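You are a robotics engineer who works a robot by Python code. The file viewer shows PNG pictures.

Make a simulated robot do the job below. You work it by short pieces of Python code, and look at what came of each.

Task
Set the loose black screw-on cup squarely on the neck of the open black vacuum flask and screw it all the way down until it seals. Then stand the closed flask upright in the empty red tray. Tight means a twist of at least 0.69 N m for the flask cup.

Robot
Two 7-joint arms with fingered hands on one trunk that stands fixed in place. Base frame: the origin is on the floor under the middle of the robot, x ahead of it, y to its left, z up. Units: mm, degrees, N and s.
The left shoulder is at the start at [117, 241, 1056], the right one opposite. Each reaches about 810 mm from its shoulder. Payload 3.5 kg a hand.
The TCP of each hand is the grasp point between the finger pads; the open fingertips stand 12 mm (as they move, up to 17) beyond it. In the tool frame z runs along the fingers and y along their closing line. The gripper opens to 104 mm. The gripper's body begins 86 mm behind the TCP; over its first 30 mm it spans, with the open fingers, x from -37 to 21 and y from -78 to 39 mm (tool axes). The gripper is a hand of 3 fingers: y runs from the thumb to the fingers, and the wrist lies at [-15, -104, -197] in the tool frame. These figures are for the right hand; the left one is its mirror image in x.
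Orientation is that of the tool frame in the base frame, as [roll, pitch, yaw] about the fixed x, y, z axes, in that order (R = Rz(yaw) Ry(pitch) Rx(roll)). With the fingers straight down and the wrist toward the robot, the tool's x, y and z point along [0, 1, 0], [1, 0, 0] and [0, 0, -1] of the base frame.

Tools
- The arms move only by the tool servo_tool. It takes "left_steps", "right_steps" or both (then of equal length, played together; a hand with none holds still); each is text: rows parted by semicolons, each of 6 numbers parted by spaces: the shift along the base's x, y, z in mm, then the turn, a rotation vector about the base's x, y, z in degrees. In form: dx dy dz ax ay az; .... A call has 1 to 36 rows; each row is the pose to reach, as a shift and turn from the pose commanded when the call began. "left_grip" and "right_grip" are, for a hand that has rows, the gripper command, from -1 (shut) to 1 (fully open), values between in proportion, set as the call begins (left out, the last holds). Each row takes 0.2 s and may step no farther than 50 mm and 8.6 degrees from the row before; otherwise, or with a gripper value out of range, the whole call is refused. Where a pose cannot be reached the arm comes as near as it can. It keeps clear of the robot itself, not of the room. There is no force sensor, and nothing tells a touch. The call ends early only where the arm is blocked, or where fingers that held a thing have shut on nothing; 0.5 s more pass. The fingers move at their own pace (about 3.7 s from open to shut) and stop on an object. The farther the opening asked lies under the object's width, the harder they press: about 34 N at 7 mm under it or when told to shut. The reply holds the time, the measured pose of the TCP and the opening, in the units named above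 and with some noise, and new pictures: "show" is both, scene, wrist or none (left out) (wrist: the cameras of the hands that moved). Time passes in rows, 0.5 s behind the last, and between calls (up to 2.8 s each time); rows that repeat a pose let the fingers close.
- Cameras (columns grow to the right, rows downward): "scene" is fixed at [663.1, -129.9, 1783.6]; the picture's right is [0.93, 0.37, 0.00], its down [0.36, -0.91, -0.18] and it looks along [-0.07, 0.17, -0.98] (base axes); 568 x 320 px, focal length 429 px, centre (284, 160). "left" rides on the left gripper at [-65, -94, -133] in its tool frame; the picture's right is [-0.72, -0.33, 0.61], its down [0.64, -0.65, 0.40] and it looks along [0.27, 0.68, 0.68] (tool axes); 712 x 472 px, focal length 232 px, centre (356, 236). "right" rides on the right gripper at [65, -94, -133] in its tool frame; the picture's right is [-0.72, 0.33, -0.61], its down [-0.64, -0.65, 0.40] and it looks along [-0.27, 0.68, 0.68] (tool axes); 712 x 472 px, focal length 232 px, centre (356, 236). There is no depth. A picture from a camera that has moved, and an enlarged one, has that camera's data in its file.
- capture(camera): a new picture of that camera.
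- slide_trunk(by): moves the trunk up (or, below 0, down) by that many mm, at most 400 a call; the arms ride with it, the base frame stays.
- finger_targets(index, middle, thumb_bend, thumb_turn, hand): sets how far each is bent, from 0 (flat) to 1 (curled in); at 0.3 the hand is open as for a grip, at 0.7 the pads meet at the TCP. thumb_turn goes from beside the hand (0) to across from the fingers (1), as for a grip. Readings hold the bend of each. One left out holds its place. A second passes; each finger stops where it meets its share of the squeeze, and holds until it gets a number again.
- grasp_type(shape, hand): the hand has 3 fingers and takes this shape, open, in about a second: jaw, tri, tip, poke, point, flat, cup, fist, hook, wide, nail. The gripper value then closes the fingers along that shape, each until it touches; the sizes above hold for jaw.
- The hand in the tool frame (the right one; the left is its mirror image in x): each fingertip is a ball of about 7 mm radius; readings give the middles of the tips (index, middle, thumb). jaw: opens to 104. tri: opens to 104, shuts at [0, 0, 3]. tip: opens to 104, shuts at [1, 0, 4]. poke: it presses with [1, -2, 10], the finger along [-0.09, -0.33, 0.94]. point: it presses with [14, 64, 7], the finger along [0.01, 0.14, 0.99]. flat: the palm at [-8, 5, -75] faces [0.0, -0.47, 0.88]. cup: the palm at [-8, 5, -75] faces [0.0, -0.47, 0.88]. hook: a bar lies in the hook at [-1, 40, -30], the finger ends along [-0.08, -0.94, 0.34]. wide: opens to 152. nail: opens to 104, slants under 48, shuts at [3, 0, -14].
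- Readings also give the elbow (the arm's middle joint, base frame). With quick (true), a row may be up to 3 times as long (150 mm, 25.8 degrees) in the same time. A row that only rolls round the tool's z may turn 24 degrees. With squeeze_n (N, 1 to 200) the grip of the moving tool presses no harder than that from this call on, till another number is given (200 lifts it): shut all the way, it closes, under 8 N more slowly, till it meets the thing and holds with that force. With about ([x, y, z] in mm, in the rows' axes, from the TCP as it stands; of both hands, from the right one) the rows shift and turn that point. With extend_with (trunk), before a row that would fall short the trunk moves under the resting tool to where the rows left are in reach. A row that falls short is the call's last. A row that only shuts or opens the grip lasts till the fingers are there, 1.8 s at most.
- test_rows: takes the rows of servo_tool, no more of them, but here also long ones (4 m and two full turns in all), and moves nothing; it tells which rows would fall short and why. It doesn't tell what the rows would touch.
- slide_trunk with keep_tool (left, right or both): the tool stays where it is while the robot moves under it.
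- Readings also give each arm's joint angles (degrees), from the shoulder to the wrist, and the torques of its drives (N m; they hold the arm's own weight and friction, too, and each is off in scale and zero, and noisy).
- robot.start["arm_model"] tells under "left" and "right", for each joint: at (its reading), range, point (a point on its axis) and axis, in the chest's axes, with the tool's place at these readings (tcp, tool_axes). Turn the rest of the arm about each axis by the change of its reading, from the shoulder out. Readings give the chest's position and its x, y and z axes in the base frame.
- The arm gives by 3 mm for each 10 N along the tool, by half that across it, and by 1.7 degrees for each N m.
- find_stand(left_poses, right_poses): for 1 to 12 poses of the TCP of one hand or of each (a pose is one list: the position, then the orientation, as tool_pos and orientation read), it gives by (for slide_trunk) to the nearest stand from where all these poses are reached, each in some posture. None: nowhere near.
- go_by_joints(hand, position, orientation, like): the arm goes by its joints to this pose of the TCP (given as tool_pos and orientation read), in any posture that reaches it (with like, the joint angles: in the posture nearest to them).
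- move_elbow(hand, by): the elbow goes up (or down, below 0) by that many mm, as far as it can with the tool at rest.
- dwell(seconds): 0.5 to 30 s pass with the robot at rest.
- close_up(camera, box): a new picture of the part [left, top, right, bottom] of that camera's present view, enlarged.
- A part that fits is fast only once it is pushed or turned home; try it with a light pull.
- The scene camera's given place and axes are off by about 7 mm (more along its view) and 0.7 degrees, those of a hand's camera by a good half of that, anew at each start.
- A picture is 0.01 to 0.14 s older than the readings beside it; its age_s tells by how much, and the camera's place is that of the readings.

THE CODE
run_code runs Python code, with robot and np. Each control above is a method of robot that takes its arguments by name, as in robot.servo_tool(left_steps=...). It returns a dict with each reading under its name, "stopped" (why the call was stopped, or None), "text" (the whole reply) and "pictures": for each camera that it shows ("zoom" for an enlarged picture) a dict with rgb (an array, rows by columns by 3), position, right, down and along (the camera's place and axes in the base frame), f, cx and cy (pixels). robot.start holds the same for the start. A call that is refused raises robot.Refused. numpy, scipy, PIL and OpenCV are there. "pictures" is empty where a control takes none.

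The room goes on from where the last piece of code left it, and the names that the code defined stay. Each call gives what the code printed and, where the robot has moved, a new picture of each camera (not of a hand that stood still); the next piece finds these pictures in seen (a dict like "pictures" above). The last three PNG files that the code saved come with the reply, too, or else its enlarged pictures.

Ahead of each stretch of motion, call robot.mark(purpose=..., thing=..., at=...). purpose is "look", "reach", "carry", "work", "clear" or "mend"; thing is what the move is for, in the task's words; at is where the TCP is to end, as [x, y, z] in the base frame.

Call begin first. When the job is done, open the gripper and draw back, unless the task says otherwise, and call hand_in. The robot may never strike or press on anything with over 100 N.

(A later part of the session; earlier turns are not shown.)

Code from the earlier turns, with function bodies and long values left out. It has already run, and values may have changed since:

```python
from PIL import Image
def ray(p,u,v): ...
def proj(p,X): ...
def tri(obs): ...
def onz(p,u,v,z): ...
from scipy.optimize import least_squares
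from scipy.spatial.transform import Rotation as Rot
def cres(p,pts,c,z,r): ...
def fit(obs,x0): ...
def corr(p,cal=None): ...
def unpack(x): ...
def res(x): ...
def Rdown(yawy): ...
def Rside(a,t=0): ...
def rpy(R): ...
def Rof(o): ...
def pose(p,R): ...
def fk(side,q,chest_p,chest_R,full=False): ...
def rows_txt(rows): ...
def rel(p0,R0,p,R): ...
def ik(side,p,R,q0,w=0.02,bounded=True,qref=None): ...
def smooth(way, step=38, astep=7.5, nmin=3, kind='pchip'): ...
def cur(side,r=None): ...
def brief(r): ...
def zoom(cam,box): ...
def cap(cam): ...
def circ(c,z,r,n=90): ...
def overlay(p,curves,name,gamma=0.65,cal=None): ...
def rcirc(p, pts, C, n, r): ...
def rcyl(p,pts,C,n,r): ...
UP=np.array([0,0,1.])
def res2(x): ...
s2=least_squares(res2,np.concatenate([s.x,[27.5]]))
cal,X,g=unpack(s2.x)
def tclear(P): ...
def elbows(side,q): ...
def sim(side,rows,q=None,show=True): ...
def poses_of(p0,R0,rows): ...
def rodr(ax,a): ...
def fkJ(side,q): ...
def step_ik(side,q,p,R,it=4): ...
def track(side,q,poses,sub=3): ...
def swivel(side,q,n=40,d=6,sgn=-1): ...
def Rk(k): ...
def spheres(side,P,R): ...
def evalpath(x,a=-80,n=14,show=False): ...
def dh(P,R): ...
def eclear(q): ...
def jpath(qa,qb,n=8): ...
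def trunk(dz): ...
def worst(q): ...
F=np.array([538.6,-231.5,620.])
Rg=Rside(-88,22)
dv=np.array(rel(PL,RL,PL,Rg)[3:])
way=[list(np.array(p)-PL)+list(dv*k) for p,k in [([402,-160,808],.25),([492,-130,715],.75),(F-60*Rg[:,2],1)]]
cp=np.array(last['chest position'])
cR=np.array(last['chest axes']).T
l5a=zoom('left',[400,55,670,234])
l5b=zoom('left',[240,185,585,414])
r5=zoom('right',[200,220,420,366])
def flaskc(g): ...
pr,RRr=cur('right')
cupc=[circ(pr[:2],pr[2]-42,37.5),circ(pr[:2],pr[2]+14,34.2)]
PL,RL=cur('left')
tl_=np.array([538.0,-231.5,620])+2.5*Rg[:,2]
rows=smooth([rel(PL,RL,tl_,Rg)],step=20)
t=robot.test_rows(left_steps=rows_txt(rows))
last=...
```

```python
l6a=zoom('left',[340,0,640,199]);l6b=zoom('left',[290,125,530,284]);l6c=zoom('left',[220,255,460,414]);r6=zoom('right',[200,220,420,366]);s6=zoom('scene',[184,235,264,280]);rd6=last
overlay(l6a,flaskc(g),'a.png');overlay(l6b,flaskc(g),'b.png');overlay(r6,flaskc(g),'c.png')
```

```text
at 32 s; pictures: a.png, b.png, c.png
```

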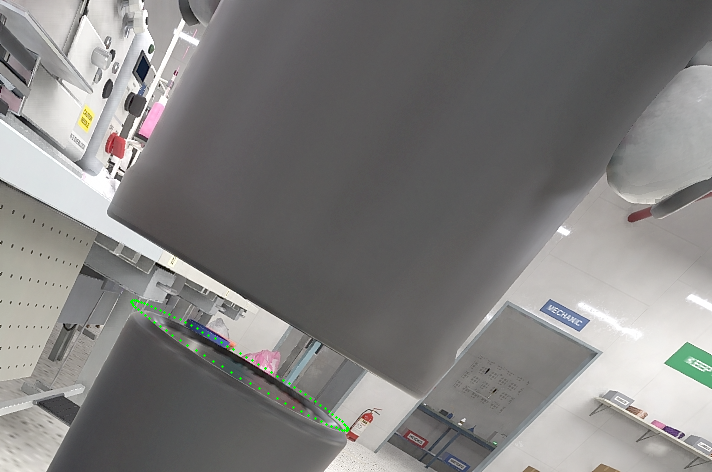

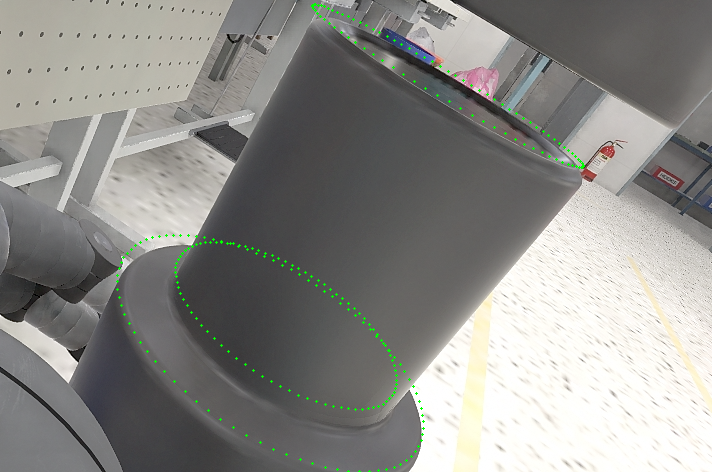

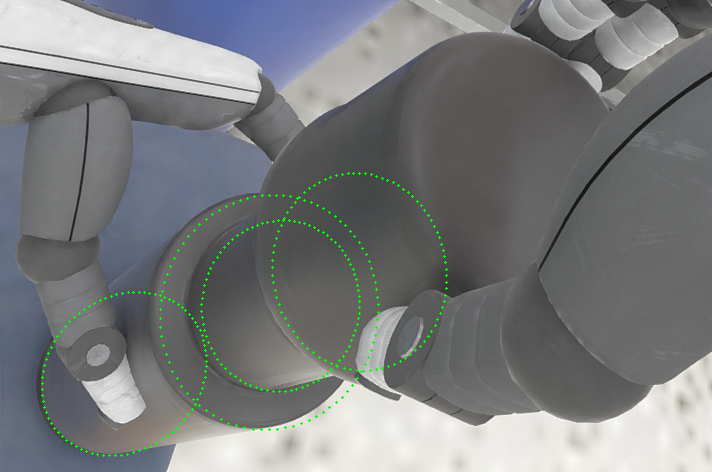

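```python
l6=cap('left')
def axis(t): 
    n=np.array([np.tan(np.radians(t[0])),np.tan(np.radians(t[1])),1]);return n/np.linalg.norm(n)
n2=len(s2.x)
def res3(x,parts=False):
    cal,X,g=unpack(x[:n2]);y=x[n2:];r=[res2(x[:n2])]
    C=y[0:3];n=axis(y[3:5]);rb=y[5];rt=y[6];H=y[7]   # cup: bottom centre, axis, body radius, top radius, height
    Fn=np.array([y[8],y[9],g[4]]);m=axis(y[10:12])
    jit=y[12:].reshape(-1,6);r.append((jit/np.array([.5,.5,.5,.12,.12,.12])).ravel())
    def cj(p,k): return corr(p,{p['cam']:cal[p['cam']]+jit[k]})
    q=cj(l6a,0)
    r+=[rcyl(q,[(210,27),(170,100),(140,158),(705,35),(640,115),(560,228),(470,340)],C,n,rb)/.35,rcirc(q,[(115,220),(200,270),(310,335),(380,378),(415,397)],C,n,g[14]-.5)/.3,rcyl(q,[(118,190),(445,372)],C,n,g[14])/.4]
    q=cj(l5a,1)
    r+=[rcyl(q,[(270,70),(200,160),(130,252),(590,232),(500,322),(420,402)],C,n,rb)/.35,rcirc(q,[(110,302),(180,358),(270,418),(345,458)],C,n,g[14]-.5)/.3,rcyl(q,[(108,279),(382,442)],C,n,g[14])/.4,rcirc(q,[(360,20),(470,42),(560,90)],C+H*n,n,rt)/.5]
    q=cj(r6,2)
    r+=[rcirc(q,[(256,235),(263,180),(275,320),(320,365)],C,n,g[14])/.4,rcirc(q,[(490,32),(560,55),(600,100)],C+(g[12]-g[10])*n,n,g[13])/.5,rcyl(q,[(370,88),(400,67)],C,n,rb)/.4]
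    at=lambda z:Fn+m*(z-g[4])
    r+=[rcirc(q,[(150,300),(175,230),(240,193),(190,402),(260,428),(320,405)],at(g[8]),m,g[9])/.6,rcirc(q,[(186,295),(210,238),(220,373),(275,391)],at(g[6]),m,g[7])/.7,rcirc(q,[(37,390),(60,437),(110,456)],at(g[10]),m,g[11])/.8]
    q=cj(l6b,0)
    r+=[rcyl(q,[(300,42),(250,140),(200,232),(565,203),(500,284),(420,375)],Fn,m,g[15])/.3,rcirc(q,[(400,52),(480,95),(545,140)],Fn,m,g[15]-2)/.4,rcirc(q,[(119,285),(200,405),(300,460),(421,440),(170,246)],at(g[8]),m,g[9])/.6,rcirc(q,[(170,300),(230,378),(300,415),(360,426)],at(g[6]),m,g[7])/.6]
    r+=[rcirc(cj(l6,0),[(260,375),(272,402),(295,412),(315,404)],at(g[10]),m,g[11])/1.2]
    q=cj(l5b,1)
    r+=[rcyl(q,[(412,28),(352,108),(545,128),(470,200)],[g[0],g[1],0],UP,g[15])/.5,rcyl(q,[(290,152),(235,230),(440,270),(360,338),(270,416)],[g[0],g[1],0],UP,g[9])/.6]
    return r if parts else np.concatenate(r)
y0=np.concatenate([[540,-228,734,0,0,35.5,32,58,538.6,-231.5,0,0],np.zeros(18)])
s3=least_squares(res3,np.concatenate([s2.x,y0]),loss='soft_l1',f_scale=1.5)
cal3,X3,g3=unpack(s3.x[:n2]);y=s3.x[n2:];print(cal3);print(g3);print(y);print(X3[:4].mean(0),X3[4:,2].mean())
for a in res3(s3.x,True)[2:]: print(a.round(1))
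Cov=np.linalg.inv(s3.jac.T@s3.jac);print(np.sqrt(np.diag(Cov))[n2:n2+12])
print('neck-cup',y[8:10]-y[:2],[np.sqrt(Cov[n2+i,n2+i]+Cov[n2+8+i,n2+8+i]-2*Cov[n2+i,n2+8+i]) for i in (0,1)])
```

```text
{'scene': array([-2.34, -2.8 , -1.53, -0.48,  0.13, -0.02]), 'right': array([ 3.55, -0.01,  1.67, -0.2 , -0.29, -0.02]), 'left': array([ 2.21, -0.39, -4.11, -0.12, -0.11, -0.  ])}
[ 537.38 -233.32  395.01  -98.62  721.06   22.43  663.97   27.8   660.44   37.55  468.76   37.86  528.22   34.17   37.5    27.23]
[ 541.02 -229.73  733.81    0.12   -0.64   35.63   31.25   64.84  535.45 -231.     -0.32    0.48   -0.13   -0.07   -0.13    0.01   -0.03    0.02
    0.09    0.02   -0.09   -0.05    0.03   -0.05   -0.21    0.34    0.23   -0.05   -0.02   -0.01]
[837.88 176.04 805.99] 761.9192441423462
[-1.5  0.6  1.5 -5.7 -4.5  1.6  4.7]
[ 0.9 -0.9 -1.1  0.6  0.7]
[-0.4  0.6]
[-3.   0.3  3.3 -2.6  0.1  2.8]
[ 0.6  0.4 -0.3 -0.7]
[-0.2 -0.2]
[ 0.1  0.5 -0.5]
[ 0.9 -1.  -1.2  0.3]
[ 0.3 -1.5 -0.4]
[-0.1 -0.6]
[ 0.4 -1.7 -0.   0.3 -0.9 -0.1]
[-0.1 -1.4  0.8 -0.4]
[-0.   0.5 -0.9]
[ 0.1 -0.9 -0.2 -0.3  1.2 -0.2]
[ 0.5 -0.7 -0.2]
[-1.   1.4  2.2  1.5  1.5]
[-1.2 -0.7  0.4  0.6]
[-0.4  0.2 -0.2  0.4]
[ 0.6  0.3 -0.2  0.4]
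[-0.5 -0.9  0.6 -0.4 -1.2]
[0.89 0.94 1.12 0.39 0.4  0.25 3.99 1.61 0.99 0.94 0.2  0.24]
neck-cup [-5.57 -1.28] [np.float64(0.5291384092354044), np.float64(0.4878178654707677)]
at 32 s; pictures: none, as the robot has not moved
```

```python
def rcone(p,pts,C,n,r0,k):
    out=[]
    for u,v in pts:
        o,d=ray(p,u,v);m=np.cross(d,n);m/=np.linalg.norm(m)
        A=np.stack([n,-d],1);h=np.linalg.lstsq(A,o-C,rcond=None)[0][0]
        out.append(abs((np.asarray(C,float)-o)@m)-(r0-k*h))
    return np.array(out)
pr6,Rr6=cur('right',rd6);pl6,Rl6=cur('left',rd6)
def res3(x,parts=False):
    cal,X,g=unpack(x[:n2]);y=x[n2:];r=[res2(x[:n2])]
    C=y[0:3];n=axis(y[3:5]);rb=y[5];kk=y[6]/100;H=y[7]
    Fn=np.array([y[8],y[9],g[4]]);m=axis(y[10:12])
    jit=y[12:].reshape(-1,6);r.append((jit/np.array([.5,.5,.5,.12,.12,.12])).ravel())
    def cj(p,k): return corr(p,{p['cam']:cal[p['cam']]+jit[k]})
    q=cj(l6a,0)
    r+=[rcone(q,[(210,27),(170,100),(140,158),(705,35),(640,115),(560,228),(470,340)],C,n,rb,kk)/.3,rcirc(q,[(115,220),(200,270),(310,335),(380,378),(415,397)],C,n,g[14]-.5)/.3,rcyl(q,[(118,190),(445,372)],C,n,g[14])/.3]
    q=cj(l5a,1)
    r+=[rcone(q,[(270,70),(200,160),(130,252),(590,232),(500,322),(420,402)],C,n,rb,kk)/.35,rcirc(q,[(110,302),(180,358),(270,418),(345,458)],C,n,g[14]-.5)/.3,rcyl(q,[(108,279),(382,442)],C,n,g[14])/.4,rcirc(q,[(360,20),(470,42),(560,90)],C+H*n,n,32)/.5]
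    q=cj(r6,2)
    r+=[rcirc(q,[(256,235),(263,180),(275,320),(320,365)],C,n,g[14])/.4,rcirc(q,[(490,32),(560,55),(600,100)],C+(g[12]-g[10])*n,n,g[13])/.5,rcone(q,[(370,88),(400,67)],C,n,rb,kk)/.4]
    at=lambda z:Fn+m*(z-g[4])
    r+=[rcirc(q,[(150,300),(175,230),(240,193),(190,402),(260,428),(320,405)],at(g[8]),m,g[9])/.6,rcirc(q,[(186,295),(210,238),(220,373),(275,391)],at(g[6]),m,g[7])/.9,rcirc(q,[(37,390),(60,437),(110,456)],at(g[10]),m,g[11])/.8]
    q=cj(l6b,0)
    r+=[rcyl(q,[(300,42),(250,140),(200,232),(565,203),(500,284),(420,375)],Fn,m,g[15])/.3,rcirc(q,[(400,52),(480,95),(545,140)],Fn,m,g[15]-2)/.4,rcirc(q,[(125,272),(421,430),(170,246)],at(g[8]),m,g[9])/.8,rcyl(q,[(100,330),(75,385)],Fn,m,g[9])/.4,rcirc(q,[(170,300),(230,378),(300,415),(360,426)],at(g[6]),m,g[7])/.8]
    r+=[rcirc(cj(l6,0),[(260,375),(272,402),(295,412),(315,404)],at(g[10]),m,g[11])/1.2]
    q=cj(l5b,1)
    r+=[rcyl(q,[(412,28),(352,108),(545,128),(470,200)],[g[0],g[1],0],UP,g[15])/.5,rcyl(q,[(290,152),(235,230),(440,270),(360,338),(270,416)],[g[0],g[1],0],UP,g[9])/.6]
    q=cj(r5,2)
    r+=[rcirc(q,[(153,300),(180,230),(245,194),(190,402),(260,429),(320,405)],[g[0],g[1],g[8]],UP,g[9])/.6,rcirc(q,[(37,390),(60,437),(110,456),(70,318)],[g[0],g[1],g[10]],UP,g[11])/.8]
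    r+=[np.array([((C+40*n-pr6)@Rr6[:,1]-1.4)/.8,((C+40*n-pr6)@Rr6[:,0]+1.2)/1.5,((at(619)-pl6)@Rl6[:,1]+.3)/.8])]
    return r if parts else np.concatenate(r)
y0=np.concatenate([[541,-229.7,734,0,0,37,5,63,536.6,-231.5,0,0],np.zeros(18)])
s3=least_squares(res3,np.concatenate([s2.x,y0]),loss='soft_l1',f_scale=1.5)
cal3,X3,g3=unpack(s3.x[:n2]);y=s3.x[n2:];print(cal3);print(g3);print(y);print(X3[:4].mean(0),X3[4:,2].mean())
for a in res3(s3.x,True)[2:]: print(a.round(1))
Cov=np.linalg.inv(s3.jac.T@s3.jac);print(np.sqrt(np.diag(Cov))[n2:n2+12])
print('neck-cup',y[8:10]-y[:2],[np.sqrt(Cov[n2+i,n2+i]+Cov[n2+8+i,n2+8+i]-2*Cov[n2+i,n2+8+i]) for i in (0,1)])
```

```text
{'scene': array([-2.82, -2.85, -1.35, -0.47,  0.13, -0.03]), 'right': array([ 3.38,  0.63,  1.41, -0.18, -0.3 , -0.01]), 'left': array([ 2.21, -0.03, -4.04, -0.13, -0.09,  0.02])}
[ 536.92 -233.25  394.48  -98.49  720.94   22.45  663.62   27.85  658.93   37.6   468.43   37.93  527.87   34.17   37.58   27.32]
[ 541.11 -230.47  733.45   -0.16   -0.11   37.63    6.11   64.53  535.69 -231.45   -0.35    0.61   -0.19   -0.17   -0.29    0.09   -0.01    0.02
    0.13    0.06    0.14   -0.11   -0.     -0.04    0.06    0.58    0.4    -0.03    0.03    0.02]
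[837.34 176.2  805.94] 761.6932178237794
[-0.6 -0.2 -1.  -1.9 -2.5  1.2  0.9]
[ 0.3 -0.1 -0.3  0.2 -0. ]
[0.9 0. ]
[ 1.   0.8 -0.2  1.2  0.6  0. ]
[ 0.4  0.7 -0.2 -1.1]
[-0.  -0.3]
[-0.2  0.6 -0.4]
[ 1.2 -0.8 -1.1  0.3]
[ 0.8 -1.6 -0.6]
[-0.7  0.5]
[ 0.7 -1.6 -0.2  0.4 -1.  -0.5]
[-0.2 -1.1  0.4 -0.5]
[-0.4  0.5 -0.4]
[ 0.5 -0.5  0.3 -0.3  1.1 -0.4]
[ 0.2 -0.9 -0.3]
[-0.3  0.6 -0.2]
[-0.7 -1.4]
[-1.  -0.6  0.3  0.4]
[-1.  -0.3 -0.4  0.6]
[ 0.4  0.1 -0.5  0. ]
[-0.7 -1.1  0.4 -0.6 -1.3]
[-0.2 -2.  -0.5 -0.2 -0.6  1.2]
[ 0.2  0.4 -1.3  1. ]
[ 0.1 -0.6 -1.4]
[0.6  0.7  1.06 0.36 0.3  0.3  0.75 0.53 0.7  0.73 0.2  0.23]
neck-cup [-5.41 -0.98] [np.float64(0.5029248710003912), np.float64(0.46721046344158096)]
at 32 s; pictures: none, as the robot has not moved
```

```python
CAL={k:v.copy() for k,v in cal3.items()};g=g3.copy()
rows=[[-4,-1,-2,0,0,0],[-5.2,-1.3,-7,0,0,0]]+[[-5.2,-1.3,z,0,0,0] for z in (-13,-20,-28,-36,-43,-48)]
t=robot.test_rows(right_steps=rows_txt(rows));print(t['text'])
robot.mark(purpose="carry",thing="black screw-on cup",at=[533.5,-230.8,714])
last=robot.servo_tool(right_steps=rows_txt(rows));brief(last)
l7=zoom('left',[280,55,640,294]);r7=zoom('right',[200,220,420,366]);rd7=last
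def cupcurves(C,n=UP): return [circ(C[:2],C[2],37.5),circ(C[:2],C[2]+59.4,34.17)]
CT=Rr6.T@(y[:3]-pr6);print(CT)
pr,RRr=cur('right');Cc=pr+RRr@CT;print(Cc)
gg=g.copy();gg[:2]=[536,-232]
overlay(l7,flaskc(gg)+cupcurves(Cc),'a.png');overlay(r7,flaskc(gg)+cupcurves(Cc),'b.png')
```

```text
every row is in reach
right fingertips at the last pose, as now bent (base frame): [[565.0, -206.0, 727.0], [574.0, -221.0, 727.0], [499.0, -251.0, 728.0]]
t 33.6 stopped None chest [105.7, -1.0, 1042.8]
left [537.8, -233.5, 619.7] [-179.8, 67.8, 92.3] w 59.3 q [39.3, -14.2, -50.0, 50.3, 10.7, -3.1, 74.2] tau [7.92, -6.17, 0.78, 4.95, -0.02, 0.87, 0.03] elbow [249.6, 143.2, 775.6] tips [[-6.9, 38.7, 3.8], [11.0, 40.3, 2.9], [-0.7, -40.4, 2.7]] bend [0.45, 0.45, 0.5, 0.99]
right [533.6, -231.3, 730.7] [179.8, -0.4, 119.9] w 55.7 q [114.9, 61.9, -121.8, 118.3, -126.9, 35.7, -134.1] tau [9.14, -0.91, 7.55, 0.38, -0.21, -0.82, 0.08] elbow [289.3, -497.1, 1045.0] tips [[6.1, 40.9, 4.1], [-10.7, 41.3, 4.0], [0.1, -39.1, 3.0]] bend [0.44, 0.44, 0.55, 0.99]
[-2.36  1.44 45.64]
[ 536.01 -232.27  685.05]
at 34 s; pictures: scene, right, a.png, b.png
```

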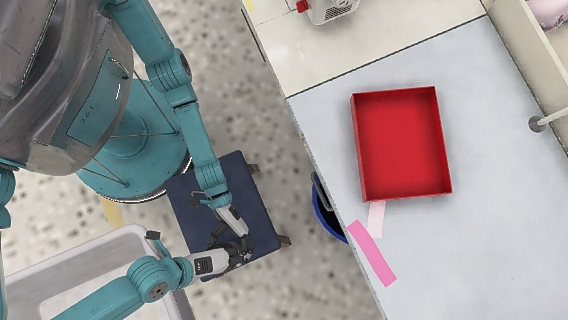

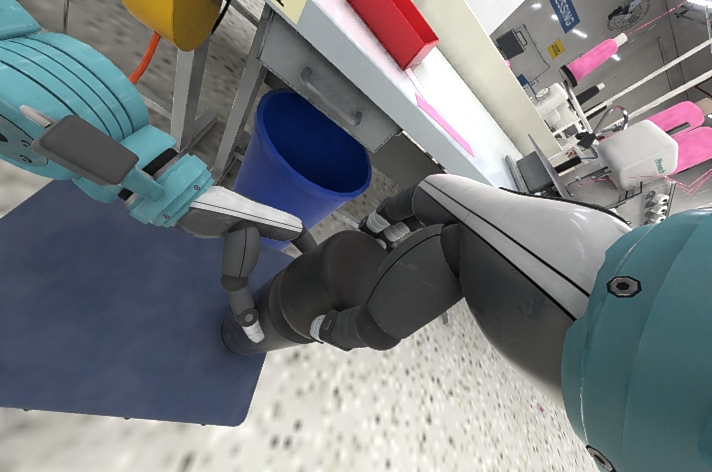

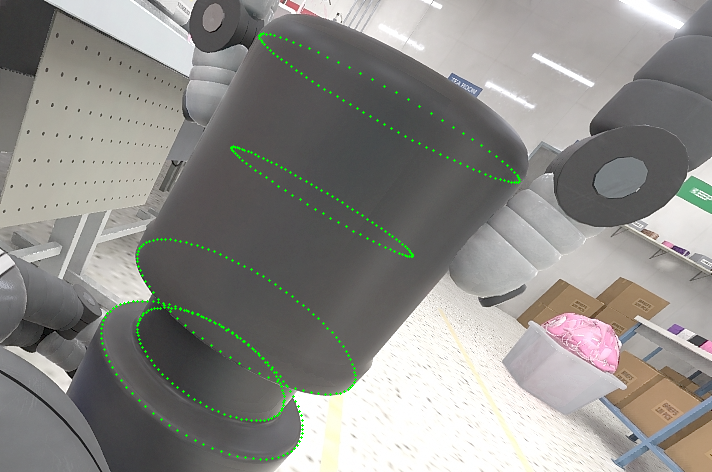

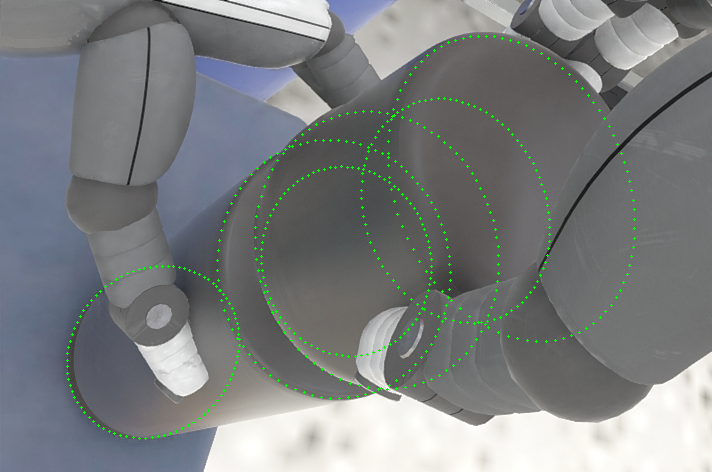

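```python
def wrench(side,r,r0=None):
    global cp,cR
    cp=np.array(r['chest position']);cR=np.array(r['chest axes']).T
    J=fkJ(side,np.array(r[side+'_joint angles']))[2].copy();J[:3]/=1000
    d=np.array(r[side+'_joint torques'])-np.array(r0[side+'_joint torques'])
    w=1/np.array([.4,.4,.2,.2,.07,.07,.04])
    return np.linalg.lstsq(J.T*w[:,None],d*w,rcond=None)[0]
def look(tag=''):
    l=zoom('left',[280,95,600,307]);pr,RRr=cur('right');Cc=pr+RRr@CT;print('cup bottom if not slipped',Cc)
    overlay(l,[c[::3] for c in flaskc(gg)[1:3]+cupcurves(Cc)],'a%s.png'%tag,gamma=.55);return l
rows=[[0,0,z,0,0,0] for z in (-5,-10,-14,-17,-19,-20)]
last=robot.servo_tool(right_steps=rows_txt(rows));brief(last);print(wrench('right',last,rd7));l8=look();rd8=last
```

```text
t 35.0 stopped None chest [105.1, -0.9, 1043.0]
left [537.6, -233.2, 619.8] [-179.8, 67.8, 92.3] w 59.1 q [39.3, -14.2, -49.9, 50.2, 10.6, -3.0, 74.1] tau [7.48, -6.79, 0.85, 5.49, -0.08, 0.93, 0.0] elbow [249.6, 143.2, 775.6] tips [[-6.9, 38.7, 3.8], [11.0, 40.3, 2.9], [-0.3, -39.9, 3.1]] bend [0.45, 0.45, 0.5, 0.99]
right [533.3, -232.8, 715.0] [179.8, -0.3, 119.8] w 55.8 q [111.9, 61.0, -121.4, 116.7, -130.1, 34.5, -132.4] tau [5.98, -1.27, 4.33, 0.55, 0.09, -0.41, 0.0] elbow [292.3, -494.7, 1041.0] tips [[6.1, 40.9, 4.1], [-10.7, 41.3, 4.0], [0.1, -39.1, 3.0]] bend [0.44, 0.44, 0.55, 1.0]
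[-1.    0.44 -8.64  0.15 -0.22  0.05]
cup bottom if not slipped [ 535.74 -233.84  669.36]
at 35 s; pictures: scene, right, a.png
```

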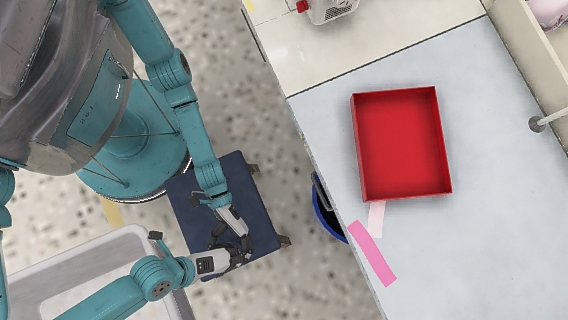

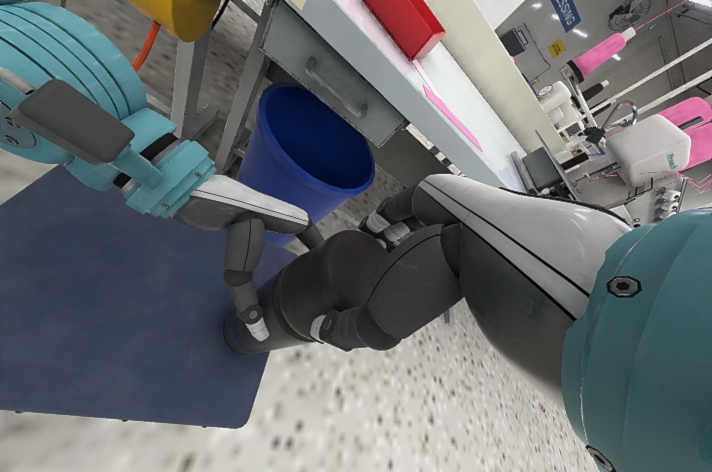

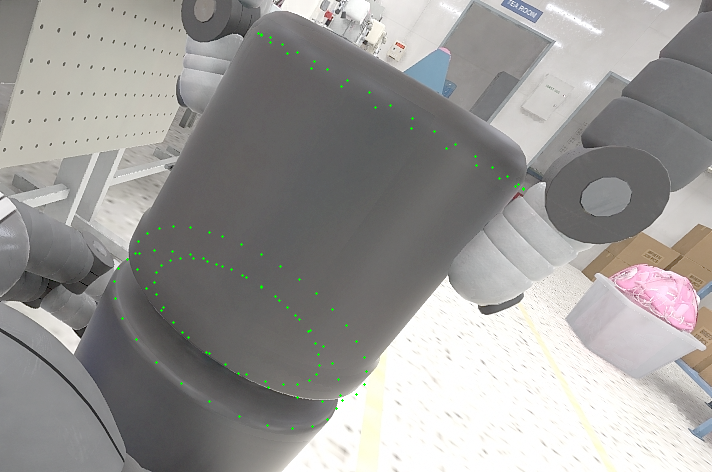

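```python
ab=[2.4,-0.8,0]
rows=[[0,0,-0.008*a,0,0,-a] for a in range(10,341,10)]
print(robot.test_rows(right_steps=rows_txt(rows))['text'].split('\n')[0])
ang=np.cumsum([4,7]+[8.4]*12+[5.2,3]);print(ang[-1])
rows=[[0,0,-0.004*a,0,0,-a] for a in ang]
t=robot.test_rows(right_steps=rows_txt(rows));print(t['text'])
if 'every row' in t['text']:
    robot.mark(purpose="work",thing="black screw-on cup",at=[536,-231,710])
    last=robot.servo_tool(right_steps=rows_txt(rows),about=ab);brief(last);l9=look();rd9=last
```

```text
every row is in reach
120.00000000000003
every row is in reach
right fingertips at the last pose, as now bent (base frame): [[539.0, -272.0, 707.0], [522.0, -272.0, 707.0], [533.0, -192.0, 708.0]]
t 38.5 stopped None chest [106.8, 0.6, 1042.3]
left [537.0, -233.1, 619.5] [-178.9, 67.8, 92.9] w 59.2 q [39.4, -13.9, -50.3, 50.9, 10.9, -3.6, 74.3] tau [8.57, -6.65, 1.46, 5.98, -0.13, 1.16, -0.02] elbow [254.2, 145.1, 778.5] tips [[-7.3, 39.3, 3.9], [9.7, 40.3, 4.1], [-0.3, -39.9, 3.1]] bend [0.45, 0.45, 0.5, 0.99]
right [537.2, -231.4, 714.2] [180.0, -0.4, 0.1] w 55.9 q [106.7, 27.3, -113.1, 96.1, -105.8, 101.7, -19.1] tau [9.87, 0.03, 4.72, 0.69, 0.79, -0.21, 0.04] elbow [404.6, -353.6, 1021.8] tips [[6.1, 40.9, 4.1], [-10.5, 40.8, 2.9], [2.8, -38.9, 3.6]] bend [0.44, 0.44, 0.55, 0.99]
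cup bottom if not slipped [ 535.16 -232.85  668.55]
at 39 s; pictures: scene, right, a.png
```

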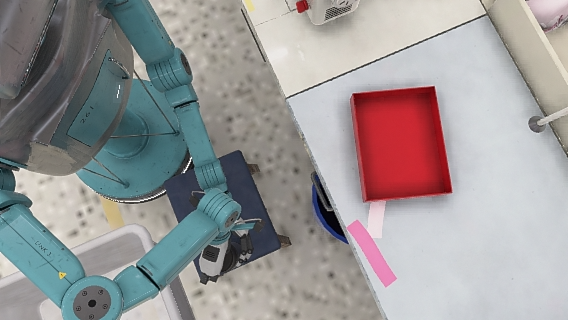

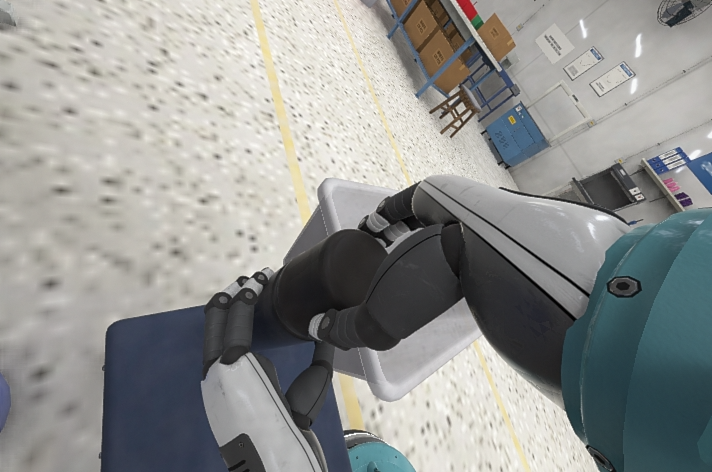

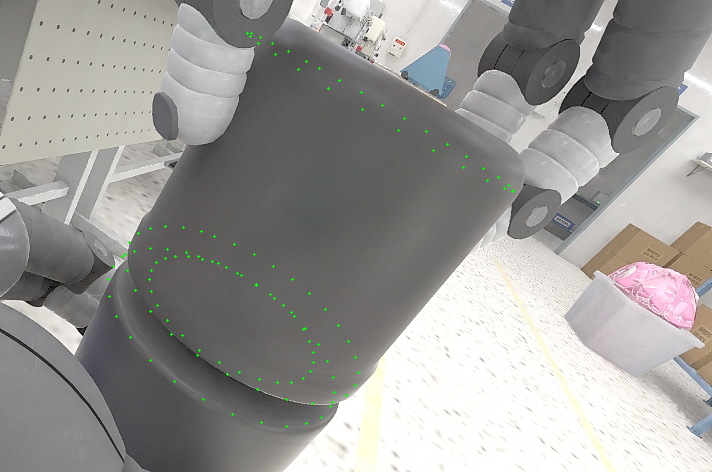

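```python
def turn(total,dz=0.011,fast=8.4,ramp=(4,7),end=(5,2.5),shift=(0,0)):
    global last
    n=int(np.ceil((total-sum(ramp)-sum(end))/fast));st_=list(ramp)+[(total-sum(ramp)-sum(end))/n]*n+list(end)
    ang=np.cumsum(st_);rows=[[shift[0]*a/total,shift[1]*a/total,-dz*a,0,0,-a] for a in ang]
    ab=cur('right')[1]@np.array([-1.9,1.6,0]);ab[2]=0
    t=robot.test_rows(right_steps=rows_txt(rows))
    if 'every row' not in t['text']: print(t['text']);return
    last=robot.servo_tool(right_steps=rows_txt(rows),about=ab.tolist());brief(last)
turn(135,dz=0.007,shift=(0.5,0.5));l10=look();rd10=last
print(wrench('left',last,rd8))
```

```text
t 42.5 stopped None chest [105.5, -0.2, 1041.4]
left [537.2, -233.0, 619.9] [-179.6, 67.8, 92.2] w 57.0 q [39.5, -13.9, -50.4, 50.6, 11.0, -3.2, 74.3] tau [7.68, -7.14, 0.72, 5.93, -0.02, 1.06, 0.05] elbow [251.0, 145.6, 777.7] tips [[-5.8, 39.0, 4.3], [10.8, 40.3, 4.2], [-0.3, -39.9, 3.1]] bend [0.46, 0.45, 0.53, 0.99]
right [535.8, -235.2, 712.7] [-179.7, -0.4, -134.9] w 55.9 q [98.2, 38.1, -100.2, 67.3, -55.2, 85.4, 68.0] tau [10.36, -0.07, 5.59, 1.27, 1.42, -0.23, 0.09] elbow [375.5, -405.5, 992.6] tips [[6.1, 40.9, 4.1], [-11.2, 41.0, 3.9], [0.0, -39.0, 2.7]] bend [0.44, 0.44, 0.55, 1.0]
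cup bottom if not slipped [ 536.39 -232.9   667.04]
[-0.57  0.82  1.35 -0.    0.13 -0.28]
at 43 s; pictures: scene, right, a.png
```

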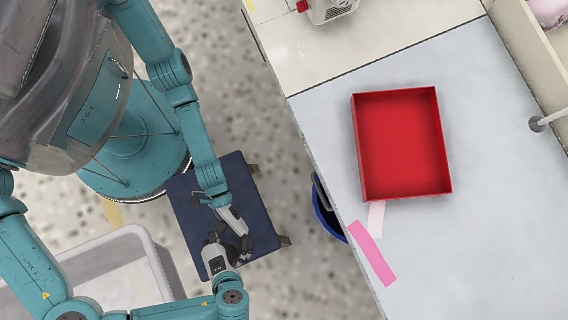

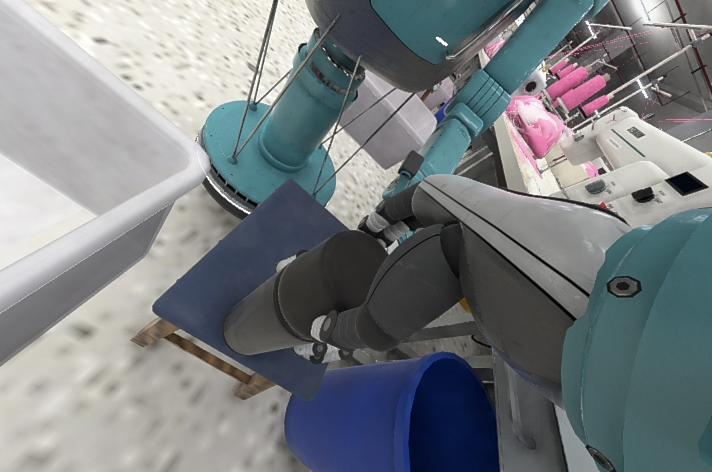

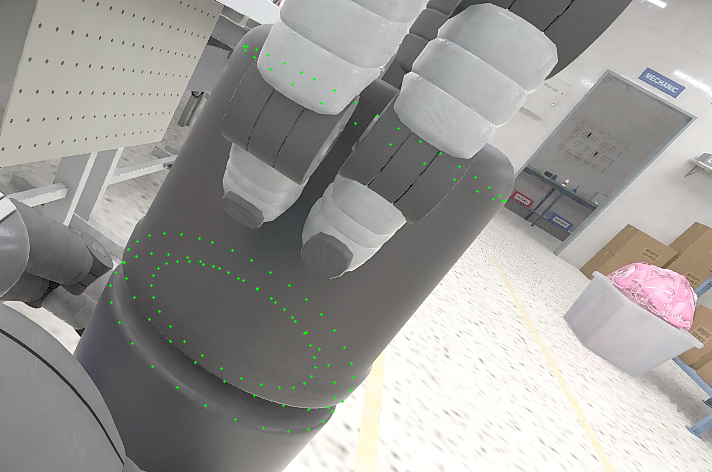

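```python
print(robot.test_rows(right_steps=rows_txt([[0,0,0,0,0,-a] for a in range(10,181,10)]))['text'].split('\n')[0])
yawcmd=119.85-255
def lag(): return (last['right_orientation'][2]-yawcmd+180)%360-180
hist=[rd10]
for k in range(3):
    turn(27,dz=0.009);yawcmd-=27;hist.append(last)
    print('   total',119.85-yawcmd,'lag',lag(),'tau7',last['right_joint torques'][6],wrench('left',last,rd8))
    if last['stopped'] or lag()>0.6 or last['right_joint torques'][6]>0.28: break
l11=look()
```

```text
right hand would fall short: row 13, 14, 15, 16, 17, 18 (row 13: joint 5, 7 at its end (1 is at the shoulder); short by 2.0 mm and 8.0 degrees; another posture of the arm reaches the last pose; with extend_with the robot looks for a place from which the rows are in reach)
t 44.1 stopped None chest [105.5, -0.2, 1041.4]
left [537.5, -232.9, 619.8] [-179.6, 67.8, 92.2] w 56.9 q [39.5, -13.9, -50.4, 50.5, 11.0, -3.1, 74.3] tau [8.07, -7.91, 0.19, 5.33, 0.04, 1.06, 0.06] elbow [251.7, 147.2, 778.8] tips [[-5.8, 39.0, 4.3], [10.8, 40.3, 4.2], [-0.3, -39.9, 3.1]] bend [0.45, 0.45, 0.53, 0.99]
right [534.8, -233.8, 712.5] [-179.7, -0.2, -162.0] w 55.9 q [97.5, 48.2, -99.4, 79.7, -54.8, 67.7, 90.9] tau [9.97, 0.71, 6.85, 0.51, 1.17, -0.83, 0.07] elbow [340.0, -444.0, 997.7] tips [[6.1, 40.9, 4.1], [-11.2, 41.0, 3.9], [0.0, -39.0, 2.7]] bend [0.44, 0.44, 0.55, 1.0]
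   total 282.0 lag 0.15000000000000568 tau7 0.07 [ 6.33 -5.07 -4.81 -1.01  0.08 -1.83]
t 45.6 stopped None chest [105.5, -0.2, 1041.5]
left [537.4, -232.8, 619.8] [-179.6, 67.8, 92.3] w 56.9 q [39.5, -13.9, -50.3, 50.5, 10.9, -3.1, 74.3] tau [7.82, -7.64, 0.43, 5.56, 0.02, 0.97, 0.05] elbow [249.9, 147.0, 778.0] tips [[-5.2, 39.0, 3.9], [10.8, 40.3, 4.2], [-0.3, -39.9, 3.1]] bend [0.46, 0.45, 0.53, 0.99]
right [533.7, -232.7, 711.9] [-179.8, -0.3, 171.0] w 55.9 q [98.9, 56.9, -102.6, 93.6, -62.2, 47.5, 119.3] tau [9.21, 0.25, 6.17, 1.46, 0.91, -0.93, 0.18] elbow [309.9, -479.9, 1002.9] tips [[6.7, 40.3, 4.6], [-11.2, 41.0, 3.9], [0.0, -39.0, 2.7]] bend [0.44, 0.44, 0.55, 1.0]
   total 309.0 lag 0.14999999999997726 tau7 0.18 [ 3.02 -2.64 -1.84 -0.42  0.15 -0.99]
t 47.1 stopped None chest [105.8, 0.8, 1041.4]
left [537.4, -233.0, 619.7] [-179.3, 67.7, 92.4] w 57.3 q [39.5, -13.8, -50.4, 50.9, 11.0, -3.4, 74.3] tau [8.4, -7.32, 0.18, 5.42, 0.13, 1.16, 0.13] elbow [251.6, 146.6, 777.9] tips [[-5.2, 39.0, 3.9], [10.8, 40.3, 4.2], [-0.3, -39.9, 3.1]] bend [0.46, 0.45, 0.53, 0.99]
right [532.9, -232.3, 712.6] [180.0, -0.2, 144.2] w 55.9 q [107.4, 61.4, -115.1, 107.2, -89.3, 29.8, 167.3] tau [8.17, -0.08, 6.57, 0.45, 0.45, -1.08, 0.15] elbow [294.8, -492.6, 1024.2] tips [[6.7, 40.3, 4.6], [-11.2, 41.0, 3.9], [-1.3, -38.8, 2.8]] bend [0.44, 0.44, 0.57, 1.0]
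   total 336.0 lag 0.35000000000002274 tau7 0.15 [ 7.33 -2.7  -4.55 -1.39  0.31 -2.98]
cup bottom if not slipped [ 535.53 -232.41  666.95]
at 47 s; pictures: scene, right, a.png
```

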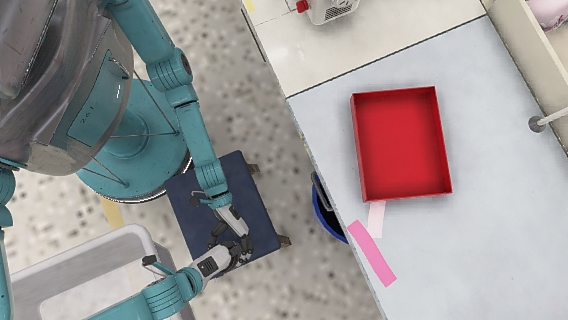

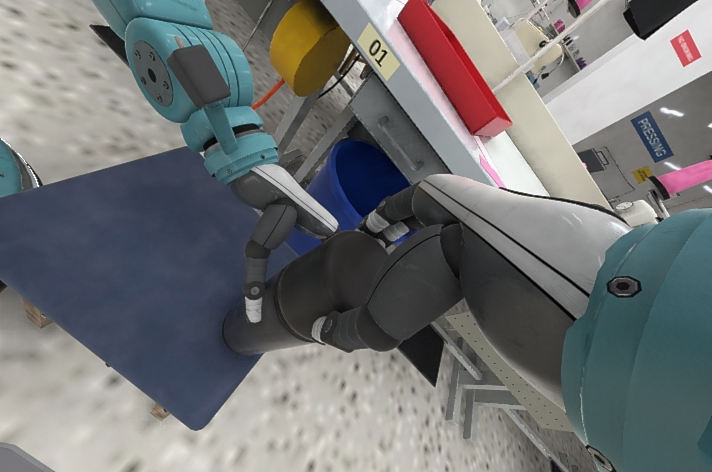

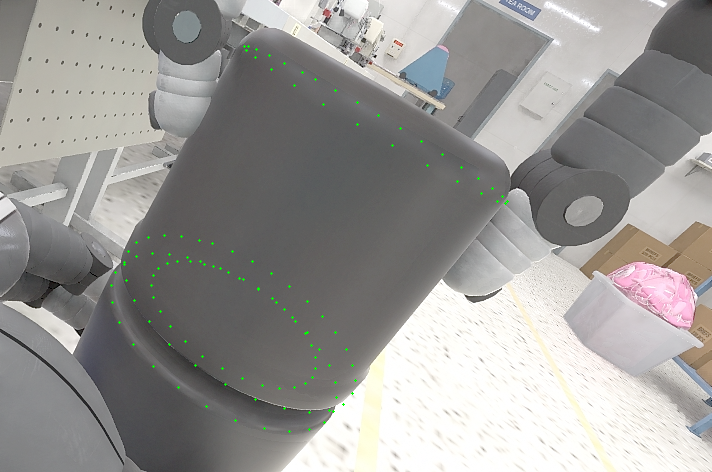

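```python
rd11=last
robot.mark(purpose="work",thing="black screw-on cup",at=[536,-232,711])
last=robot.servo_tool(right_steps="0 0 2 0 0 0; 0 0 3 0 0 0; 0.3 0 3 0 0 0",right_grip=0.7);brief(last)
pr,RRr=cur('right')
AXIS=np.array([535.8,-232.4])
if last['right_gripper_width']>76:
    Rn=Rot.from_euler('z',150,degrees=True).as_matrix()@RRr
    d=AXIS-(Rn@np.array([-1.9,1.4,0]))[:2]-pr[:2];print(d)
    ang=np.cumsum([8,16,21,21,21,21,20,15,7])
    try:
        rows=[[0,0,0,0,0,a] for a in ang]
        print(robot.test_rows(right_steps=rows_txt(rows))['text'])
        rows2=[[d[0]*a/150,d[1]*a/150,0,0,0,a] for a in ang]
        last=robot.servo_tool(right_steps=rows_txt(rows2))
    except robot.Refused as e:
        print('refused',e)
        rows=smooth([[d[0],d[1],0,0,0,150]],astep=7.6)
        last=robot.servo_tool(right_steps=rows_txt(rows))
    brief(last);l12=look();rd12=last
```

```text
t 48.2 stopped None chest [106.1, 0.7, 1041.3]
left [537.4, -233.4, 619.6] [-179.6, 67.8, 92.3] w 57.3 q [39.2, -14.0, -50.0, 50.9, 10.7, -3.4, 74.1] tau [8.21, -7.06, 1.01, 5.32, 0.02, 1.04, 0.08] elbow [249.3, 146.0, 777.6] tips [[-5.2, 39.0, 3.9], [10.8, 40.3, 4.2], [-0.3, -39.9, 3.1]] bend [0.46, 0.45, 0.53, 0.99]
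right [532.7, -232.3, 712.7] [179.8, -0.2, 144.1] w 89.2 q [107.4, 61.6, -115.1, 107.4, -89.4, 29.5, 167.5] tau [8.83, 0.64, 7.45, 0.53, 0.3, -1.0, 0.09] elbow [291.7, -492.4, 1027.4] tips [[5.9, 52.5, 4.8], [-11.1, 53.4, 4.1], [-1.6, -52.5, 2.2]] bend [0.35, 0.34, 0.38, 0.99]
[ 5.15 -1.26]
every row is in reach
right fingertips at the last pose, as now bent (base frame): [[487.0, -259.0, 707.0], [480.0, -244.0, 708.0], [582.0, -210.0, 710.0]]
t 50.4 stopped None chest [105.8, 0.7, 1041.9]
left [537.5, -233.5, 619.6] [-179.6, 67.8, 92.4] w 57.3 q [39.3, -14.2, -49.9, 50.5, 10.6, -3.1, 74.0] tau [8.21, -6.5, 0.94, 5.5, 0.02, 0.98, 0.07] elbow [252.1, 148.2, 775.7] tips [[-5.2, 39.0, 3.9], [10.8, 40.3, 4.2], [-1.3, -40.8, 3.9]] bend [0.46, 0.45, 0.53, 0.99]
right [538.3, -234.0, 712.2] [179.6, -0.2, -66.0] w 90.2 q [101.9, 22.1, -107.6, 63.7, -74.7, 106.1, 17.4] tau [14.18, 0.27, 5.42, -0.23, 0.18, 0.55, 0.14] elbow [410.8, -329.2, 1002.6] tips [[5.9, 50.8, 3.7], [-10.5, 51.5, 3.5], [-0.3, -52.4, 2.5]] bend [0.36, 0.36, 0.35, 0.98]
cup bottom if not slipped [ 535.79 -232.71  666.57]
at 50 s; pictures: scene, right, a.png
```

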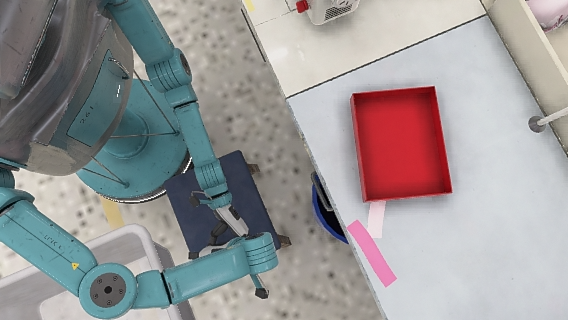

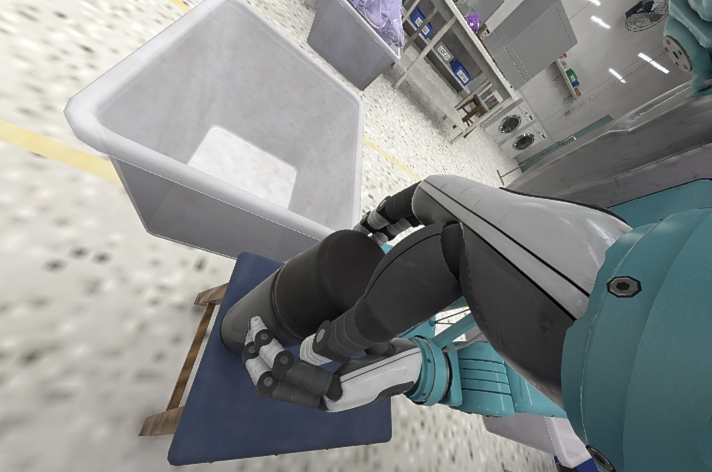

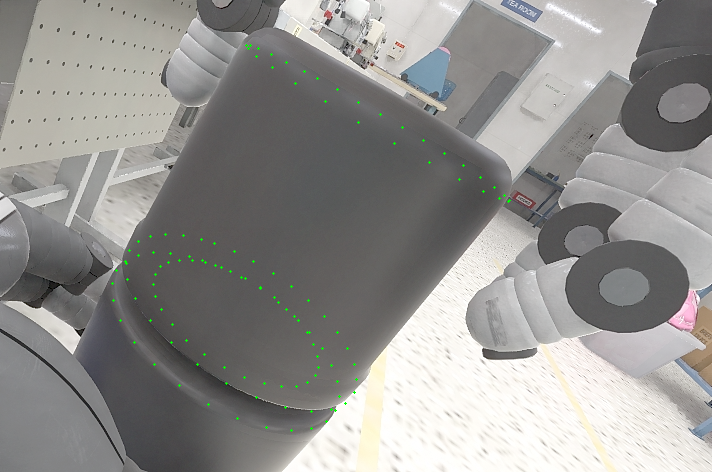

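```python
yawcmd+=150;tot=336
last=robot.servo_tool(right_steps="0 0 0 0 0 0",right_grip=-1);brief(last);rd13=last;print('lag',lag())
r13=zoom('right',[200,220,420,366])
for k in range(6):
    turn(25,dz=0.06 if k==0 else 0.01);yawcmd-=25;tot+=25;hist.append(last)
    print('   total',tot,'lag',lag(),'tau7',last['right_joint torques'][6])
    if last['stopped'] or lag()>0.7 or last['right_joint torques'][6]>0.3: break
l14=look()
```

```text
t 52.3 stopped None chest [105.9, 0.7, 1041.9]
left [537.5, -233.1, 619.4] [-179.3, 67.7, 92.6] w 57.1 q [39.3, -14.1, -50.0, 50.6, 10.7, -3.2, 74.1] tau [8.73, -7.27, 0.83, 5.59, 0.02, 1.18, 0.08] elbow [249.4, 142.8, 777.0] tips [[-7.1, 39.2, 3.8], [10.8, 40.3, 4.2], [-1.3, -40.8, 3.9]] bend [0.45, 0.45, 0.53, 0.99]
right [538.6, -234.2, 712.1] [179.7, -0.5, -66.3] w 62.7 q [101.9, 22.2, -107.6, 63.8, -74.8, 106.0, 17.7] tau [13.94, 0.8, 5.84, 0.09, 0.4, 0.51, 0.09] elbow [410.8, -329.2, 1002.6] tips [[7.4, 40.1, 4.2], [-11.4, 39.7, 3.7], [0.6, -39.2, 3.9]] bend [0.44, 0.45, 0.47, 0.99]
lag -0.14999999999997726
t 53.8 stopped None chest [105.5, 0.9, 1041.8]
left [536.9, -232.8, 619.2] [-178.4, 67.8, 92.4] w 57.0 q [40.8, -12.8, -52.9, 50.9, 12.8, -3.5, 75.5] tau [8.44, -6.96, 0.73, 5.3, 0.08, 1.08, 0.12] elbow [256.8, 153.9, 776.7] tips [[-7.1, 39.2, 3.8], [10.8, 40.3, 4.2], [-0.1, -40.3, 2.9]] bend [0.45, 0.44, 0.54, 1.0]
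right [537.1, -235.0, 711.0] [179.5, -0.2, -90.2] w 57.7 q [100.6, 24.8, -105.9, 58.6, -65.1, 102.9, 32.8] tau [12.62, -0.25, 6.12, -1.09, 0.88, -1.47, 0.67] elbow [408.9, -341.1, 995.9] tips [[8.4, 38.8, 4.3], [-9.7, 41.4, 3.9], [-6.3, -38.8, 2.7]] bend [0.45, 0.44, 0.49, 1.0]
   total 361 lag 0.9499999999999886 tau7 0.67
cup bottom if not slipped [ 535.26 -232.8   665.37]
at 54 s; pictures: scene, right, a.png
```

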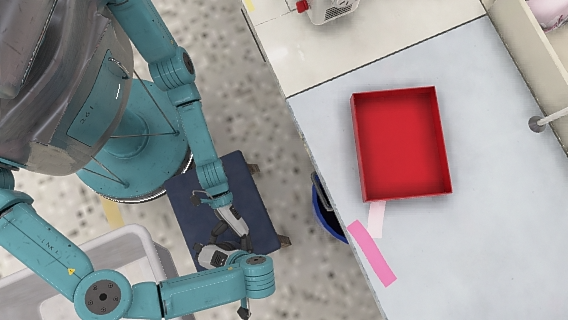

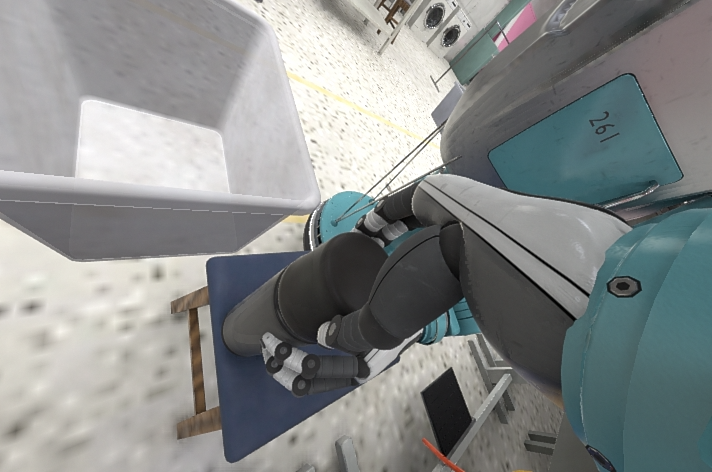

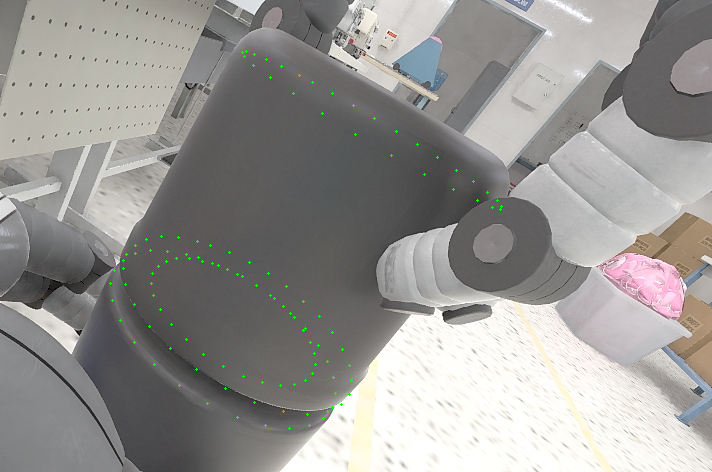

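```python
rd14=last
def nudge(angs):
    global last,yawcmd,tot
    ab=cur('right')[1]@np.array([-2.5,1.0,0]);ab[2]=0
    last=robot.servo_tool(right_steps=rows_txt([[0,0,0,0,0,-a] for a in angs]),about=ab.tolist());brief(last)
    yawcmd-=angs[-1];tot+=angs[-1];hist.append(last)
    print('   total',tot,'lag',lag(),'tau7',last['right_joint torques'][6],wrench('right',last,rd13))
nudge([2.5,5.5,8]);l15=look();r15=zoom('right',[200,220,420,366])
Image.fromarray((255*(r15['rgb']/255.)**.6).astype(np.uint8)).save('b.png')
```

```text
t 55.1 stopped None chest [105.6, 0.8, 1041.8]
left [534.4, -233.7, 619.2] [-178.5, 67.5, 91.5] w 57.1 q [41.6, -12.4, -54.3, 50.5, 13.7, -3.2, 76.1] tau [8.14, -5.65, 1.75, 4.07, 0.18, 0.9, 0.23] elbow [260.8, 154.2, 779.7] tips [[-7.1, 39.2, 3.8], [11.2, 41.1, 4.4], [1.1, -40.2, 3.1]] bend [0.45, 0.44, 0.55, 1.0]
right [536.6, -233.8, 711.2] [179.6, -0.3, -97.0] w 56.1 q [100.2, 26.1, -104.8, 58.5, -63.0, 101.3, 38.2] tau [13.17, 1.32, 5.6, -1.76, 0.59, -0.82, 1.16] elbow [403.5, -350.8, 996.2] tips [[7.0, 40.1, 3.7], [-11.4, 40.9, 3.9], [-3.3, -39.9, 2.6]] bend [0.45, 0.44, 0.51, 1.0]
   total 369 lag 2.1500000000000057 tau7 1.16 [ 6.43  1.87 -5.18 -0.24  0.99 -1.35]
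cup bottom if not slipped [ 535.11 -231.48  665.56]
at 55 s; pictures: scene, right, a.png, b.png
```

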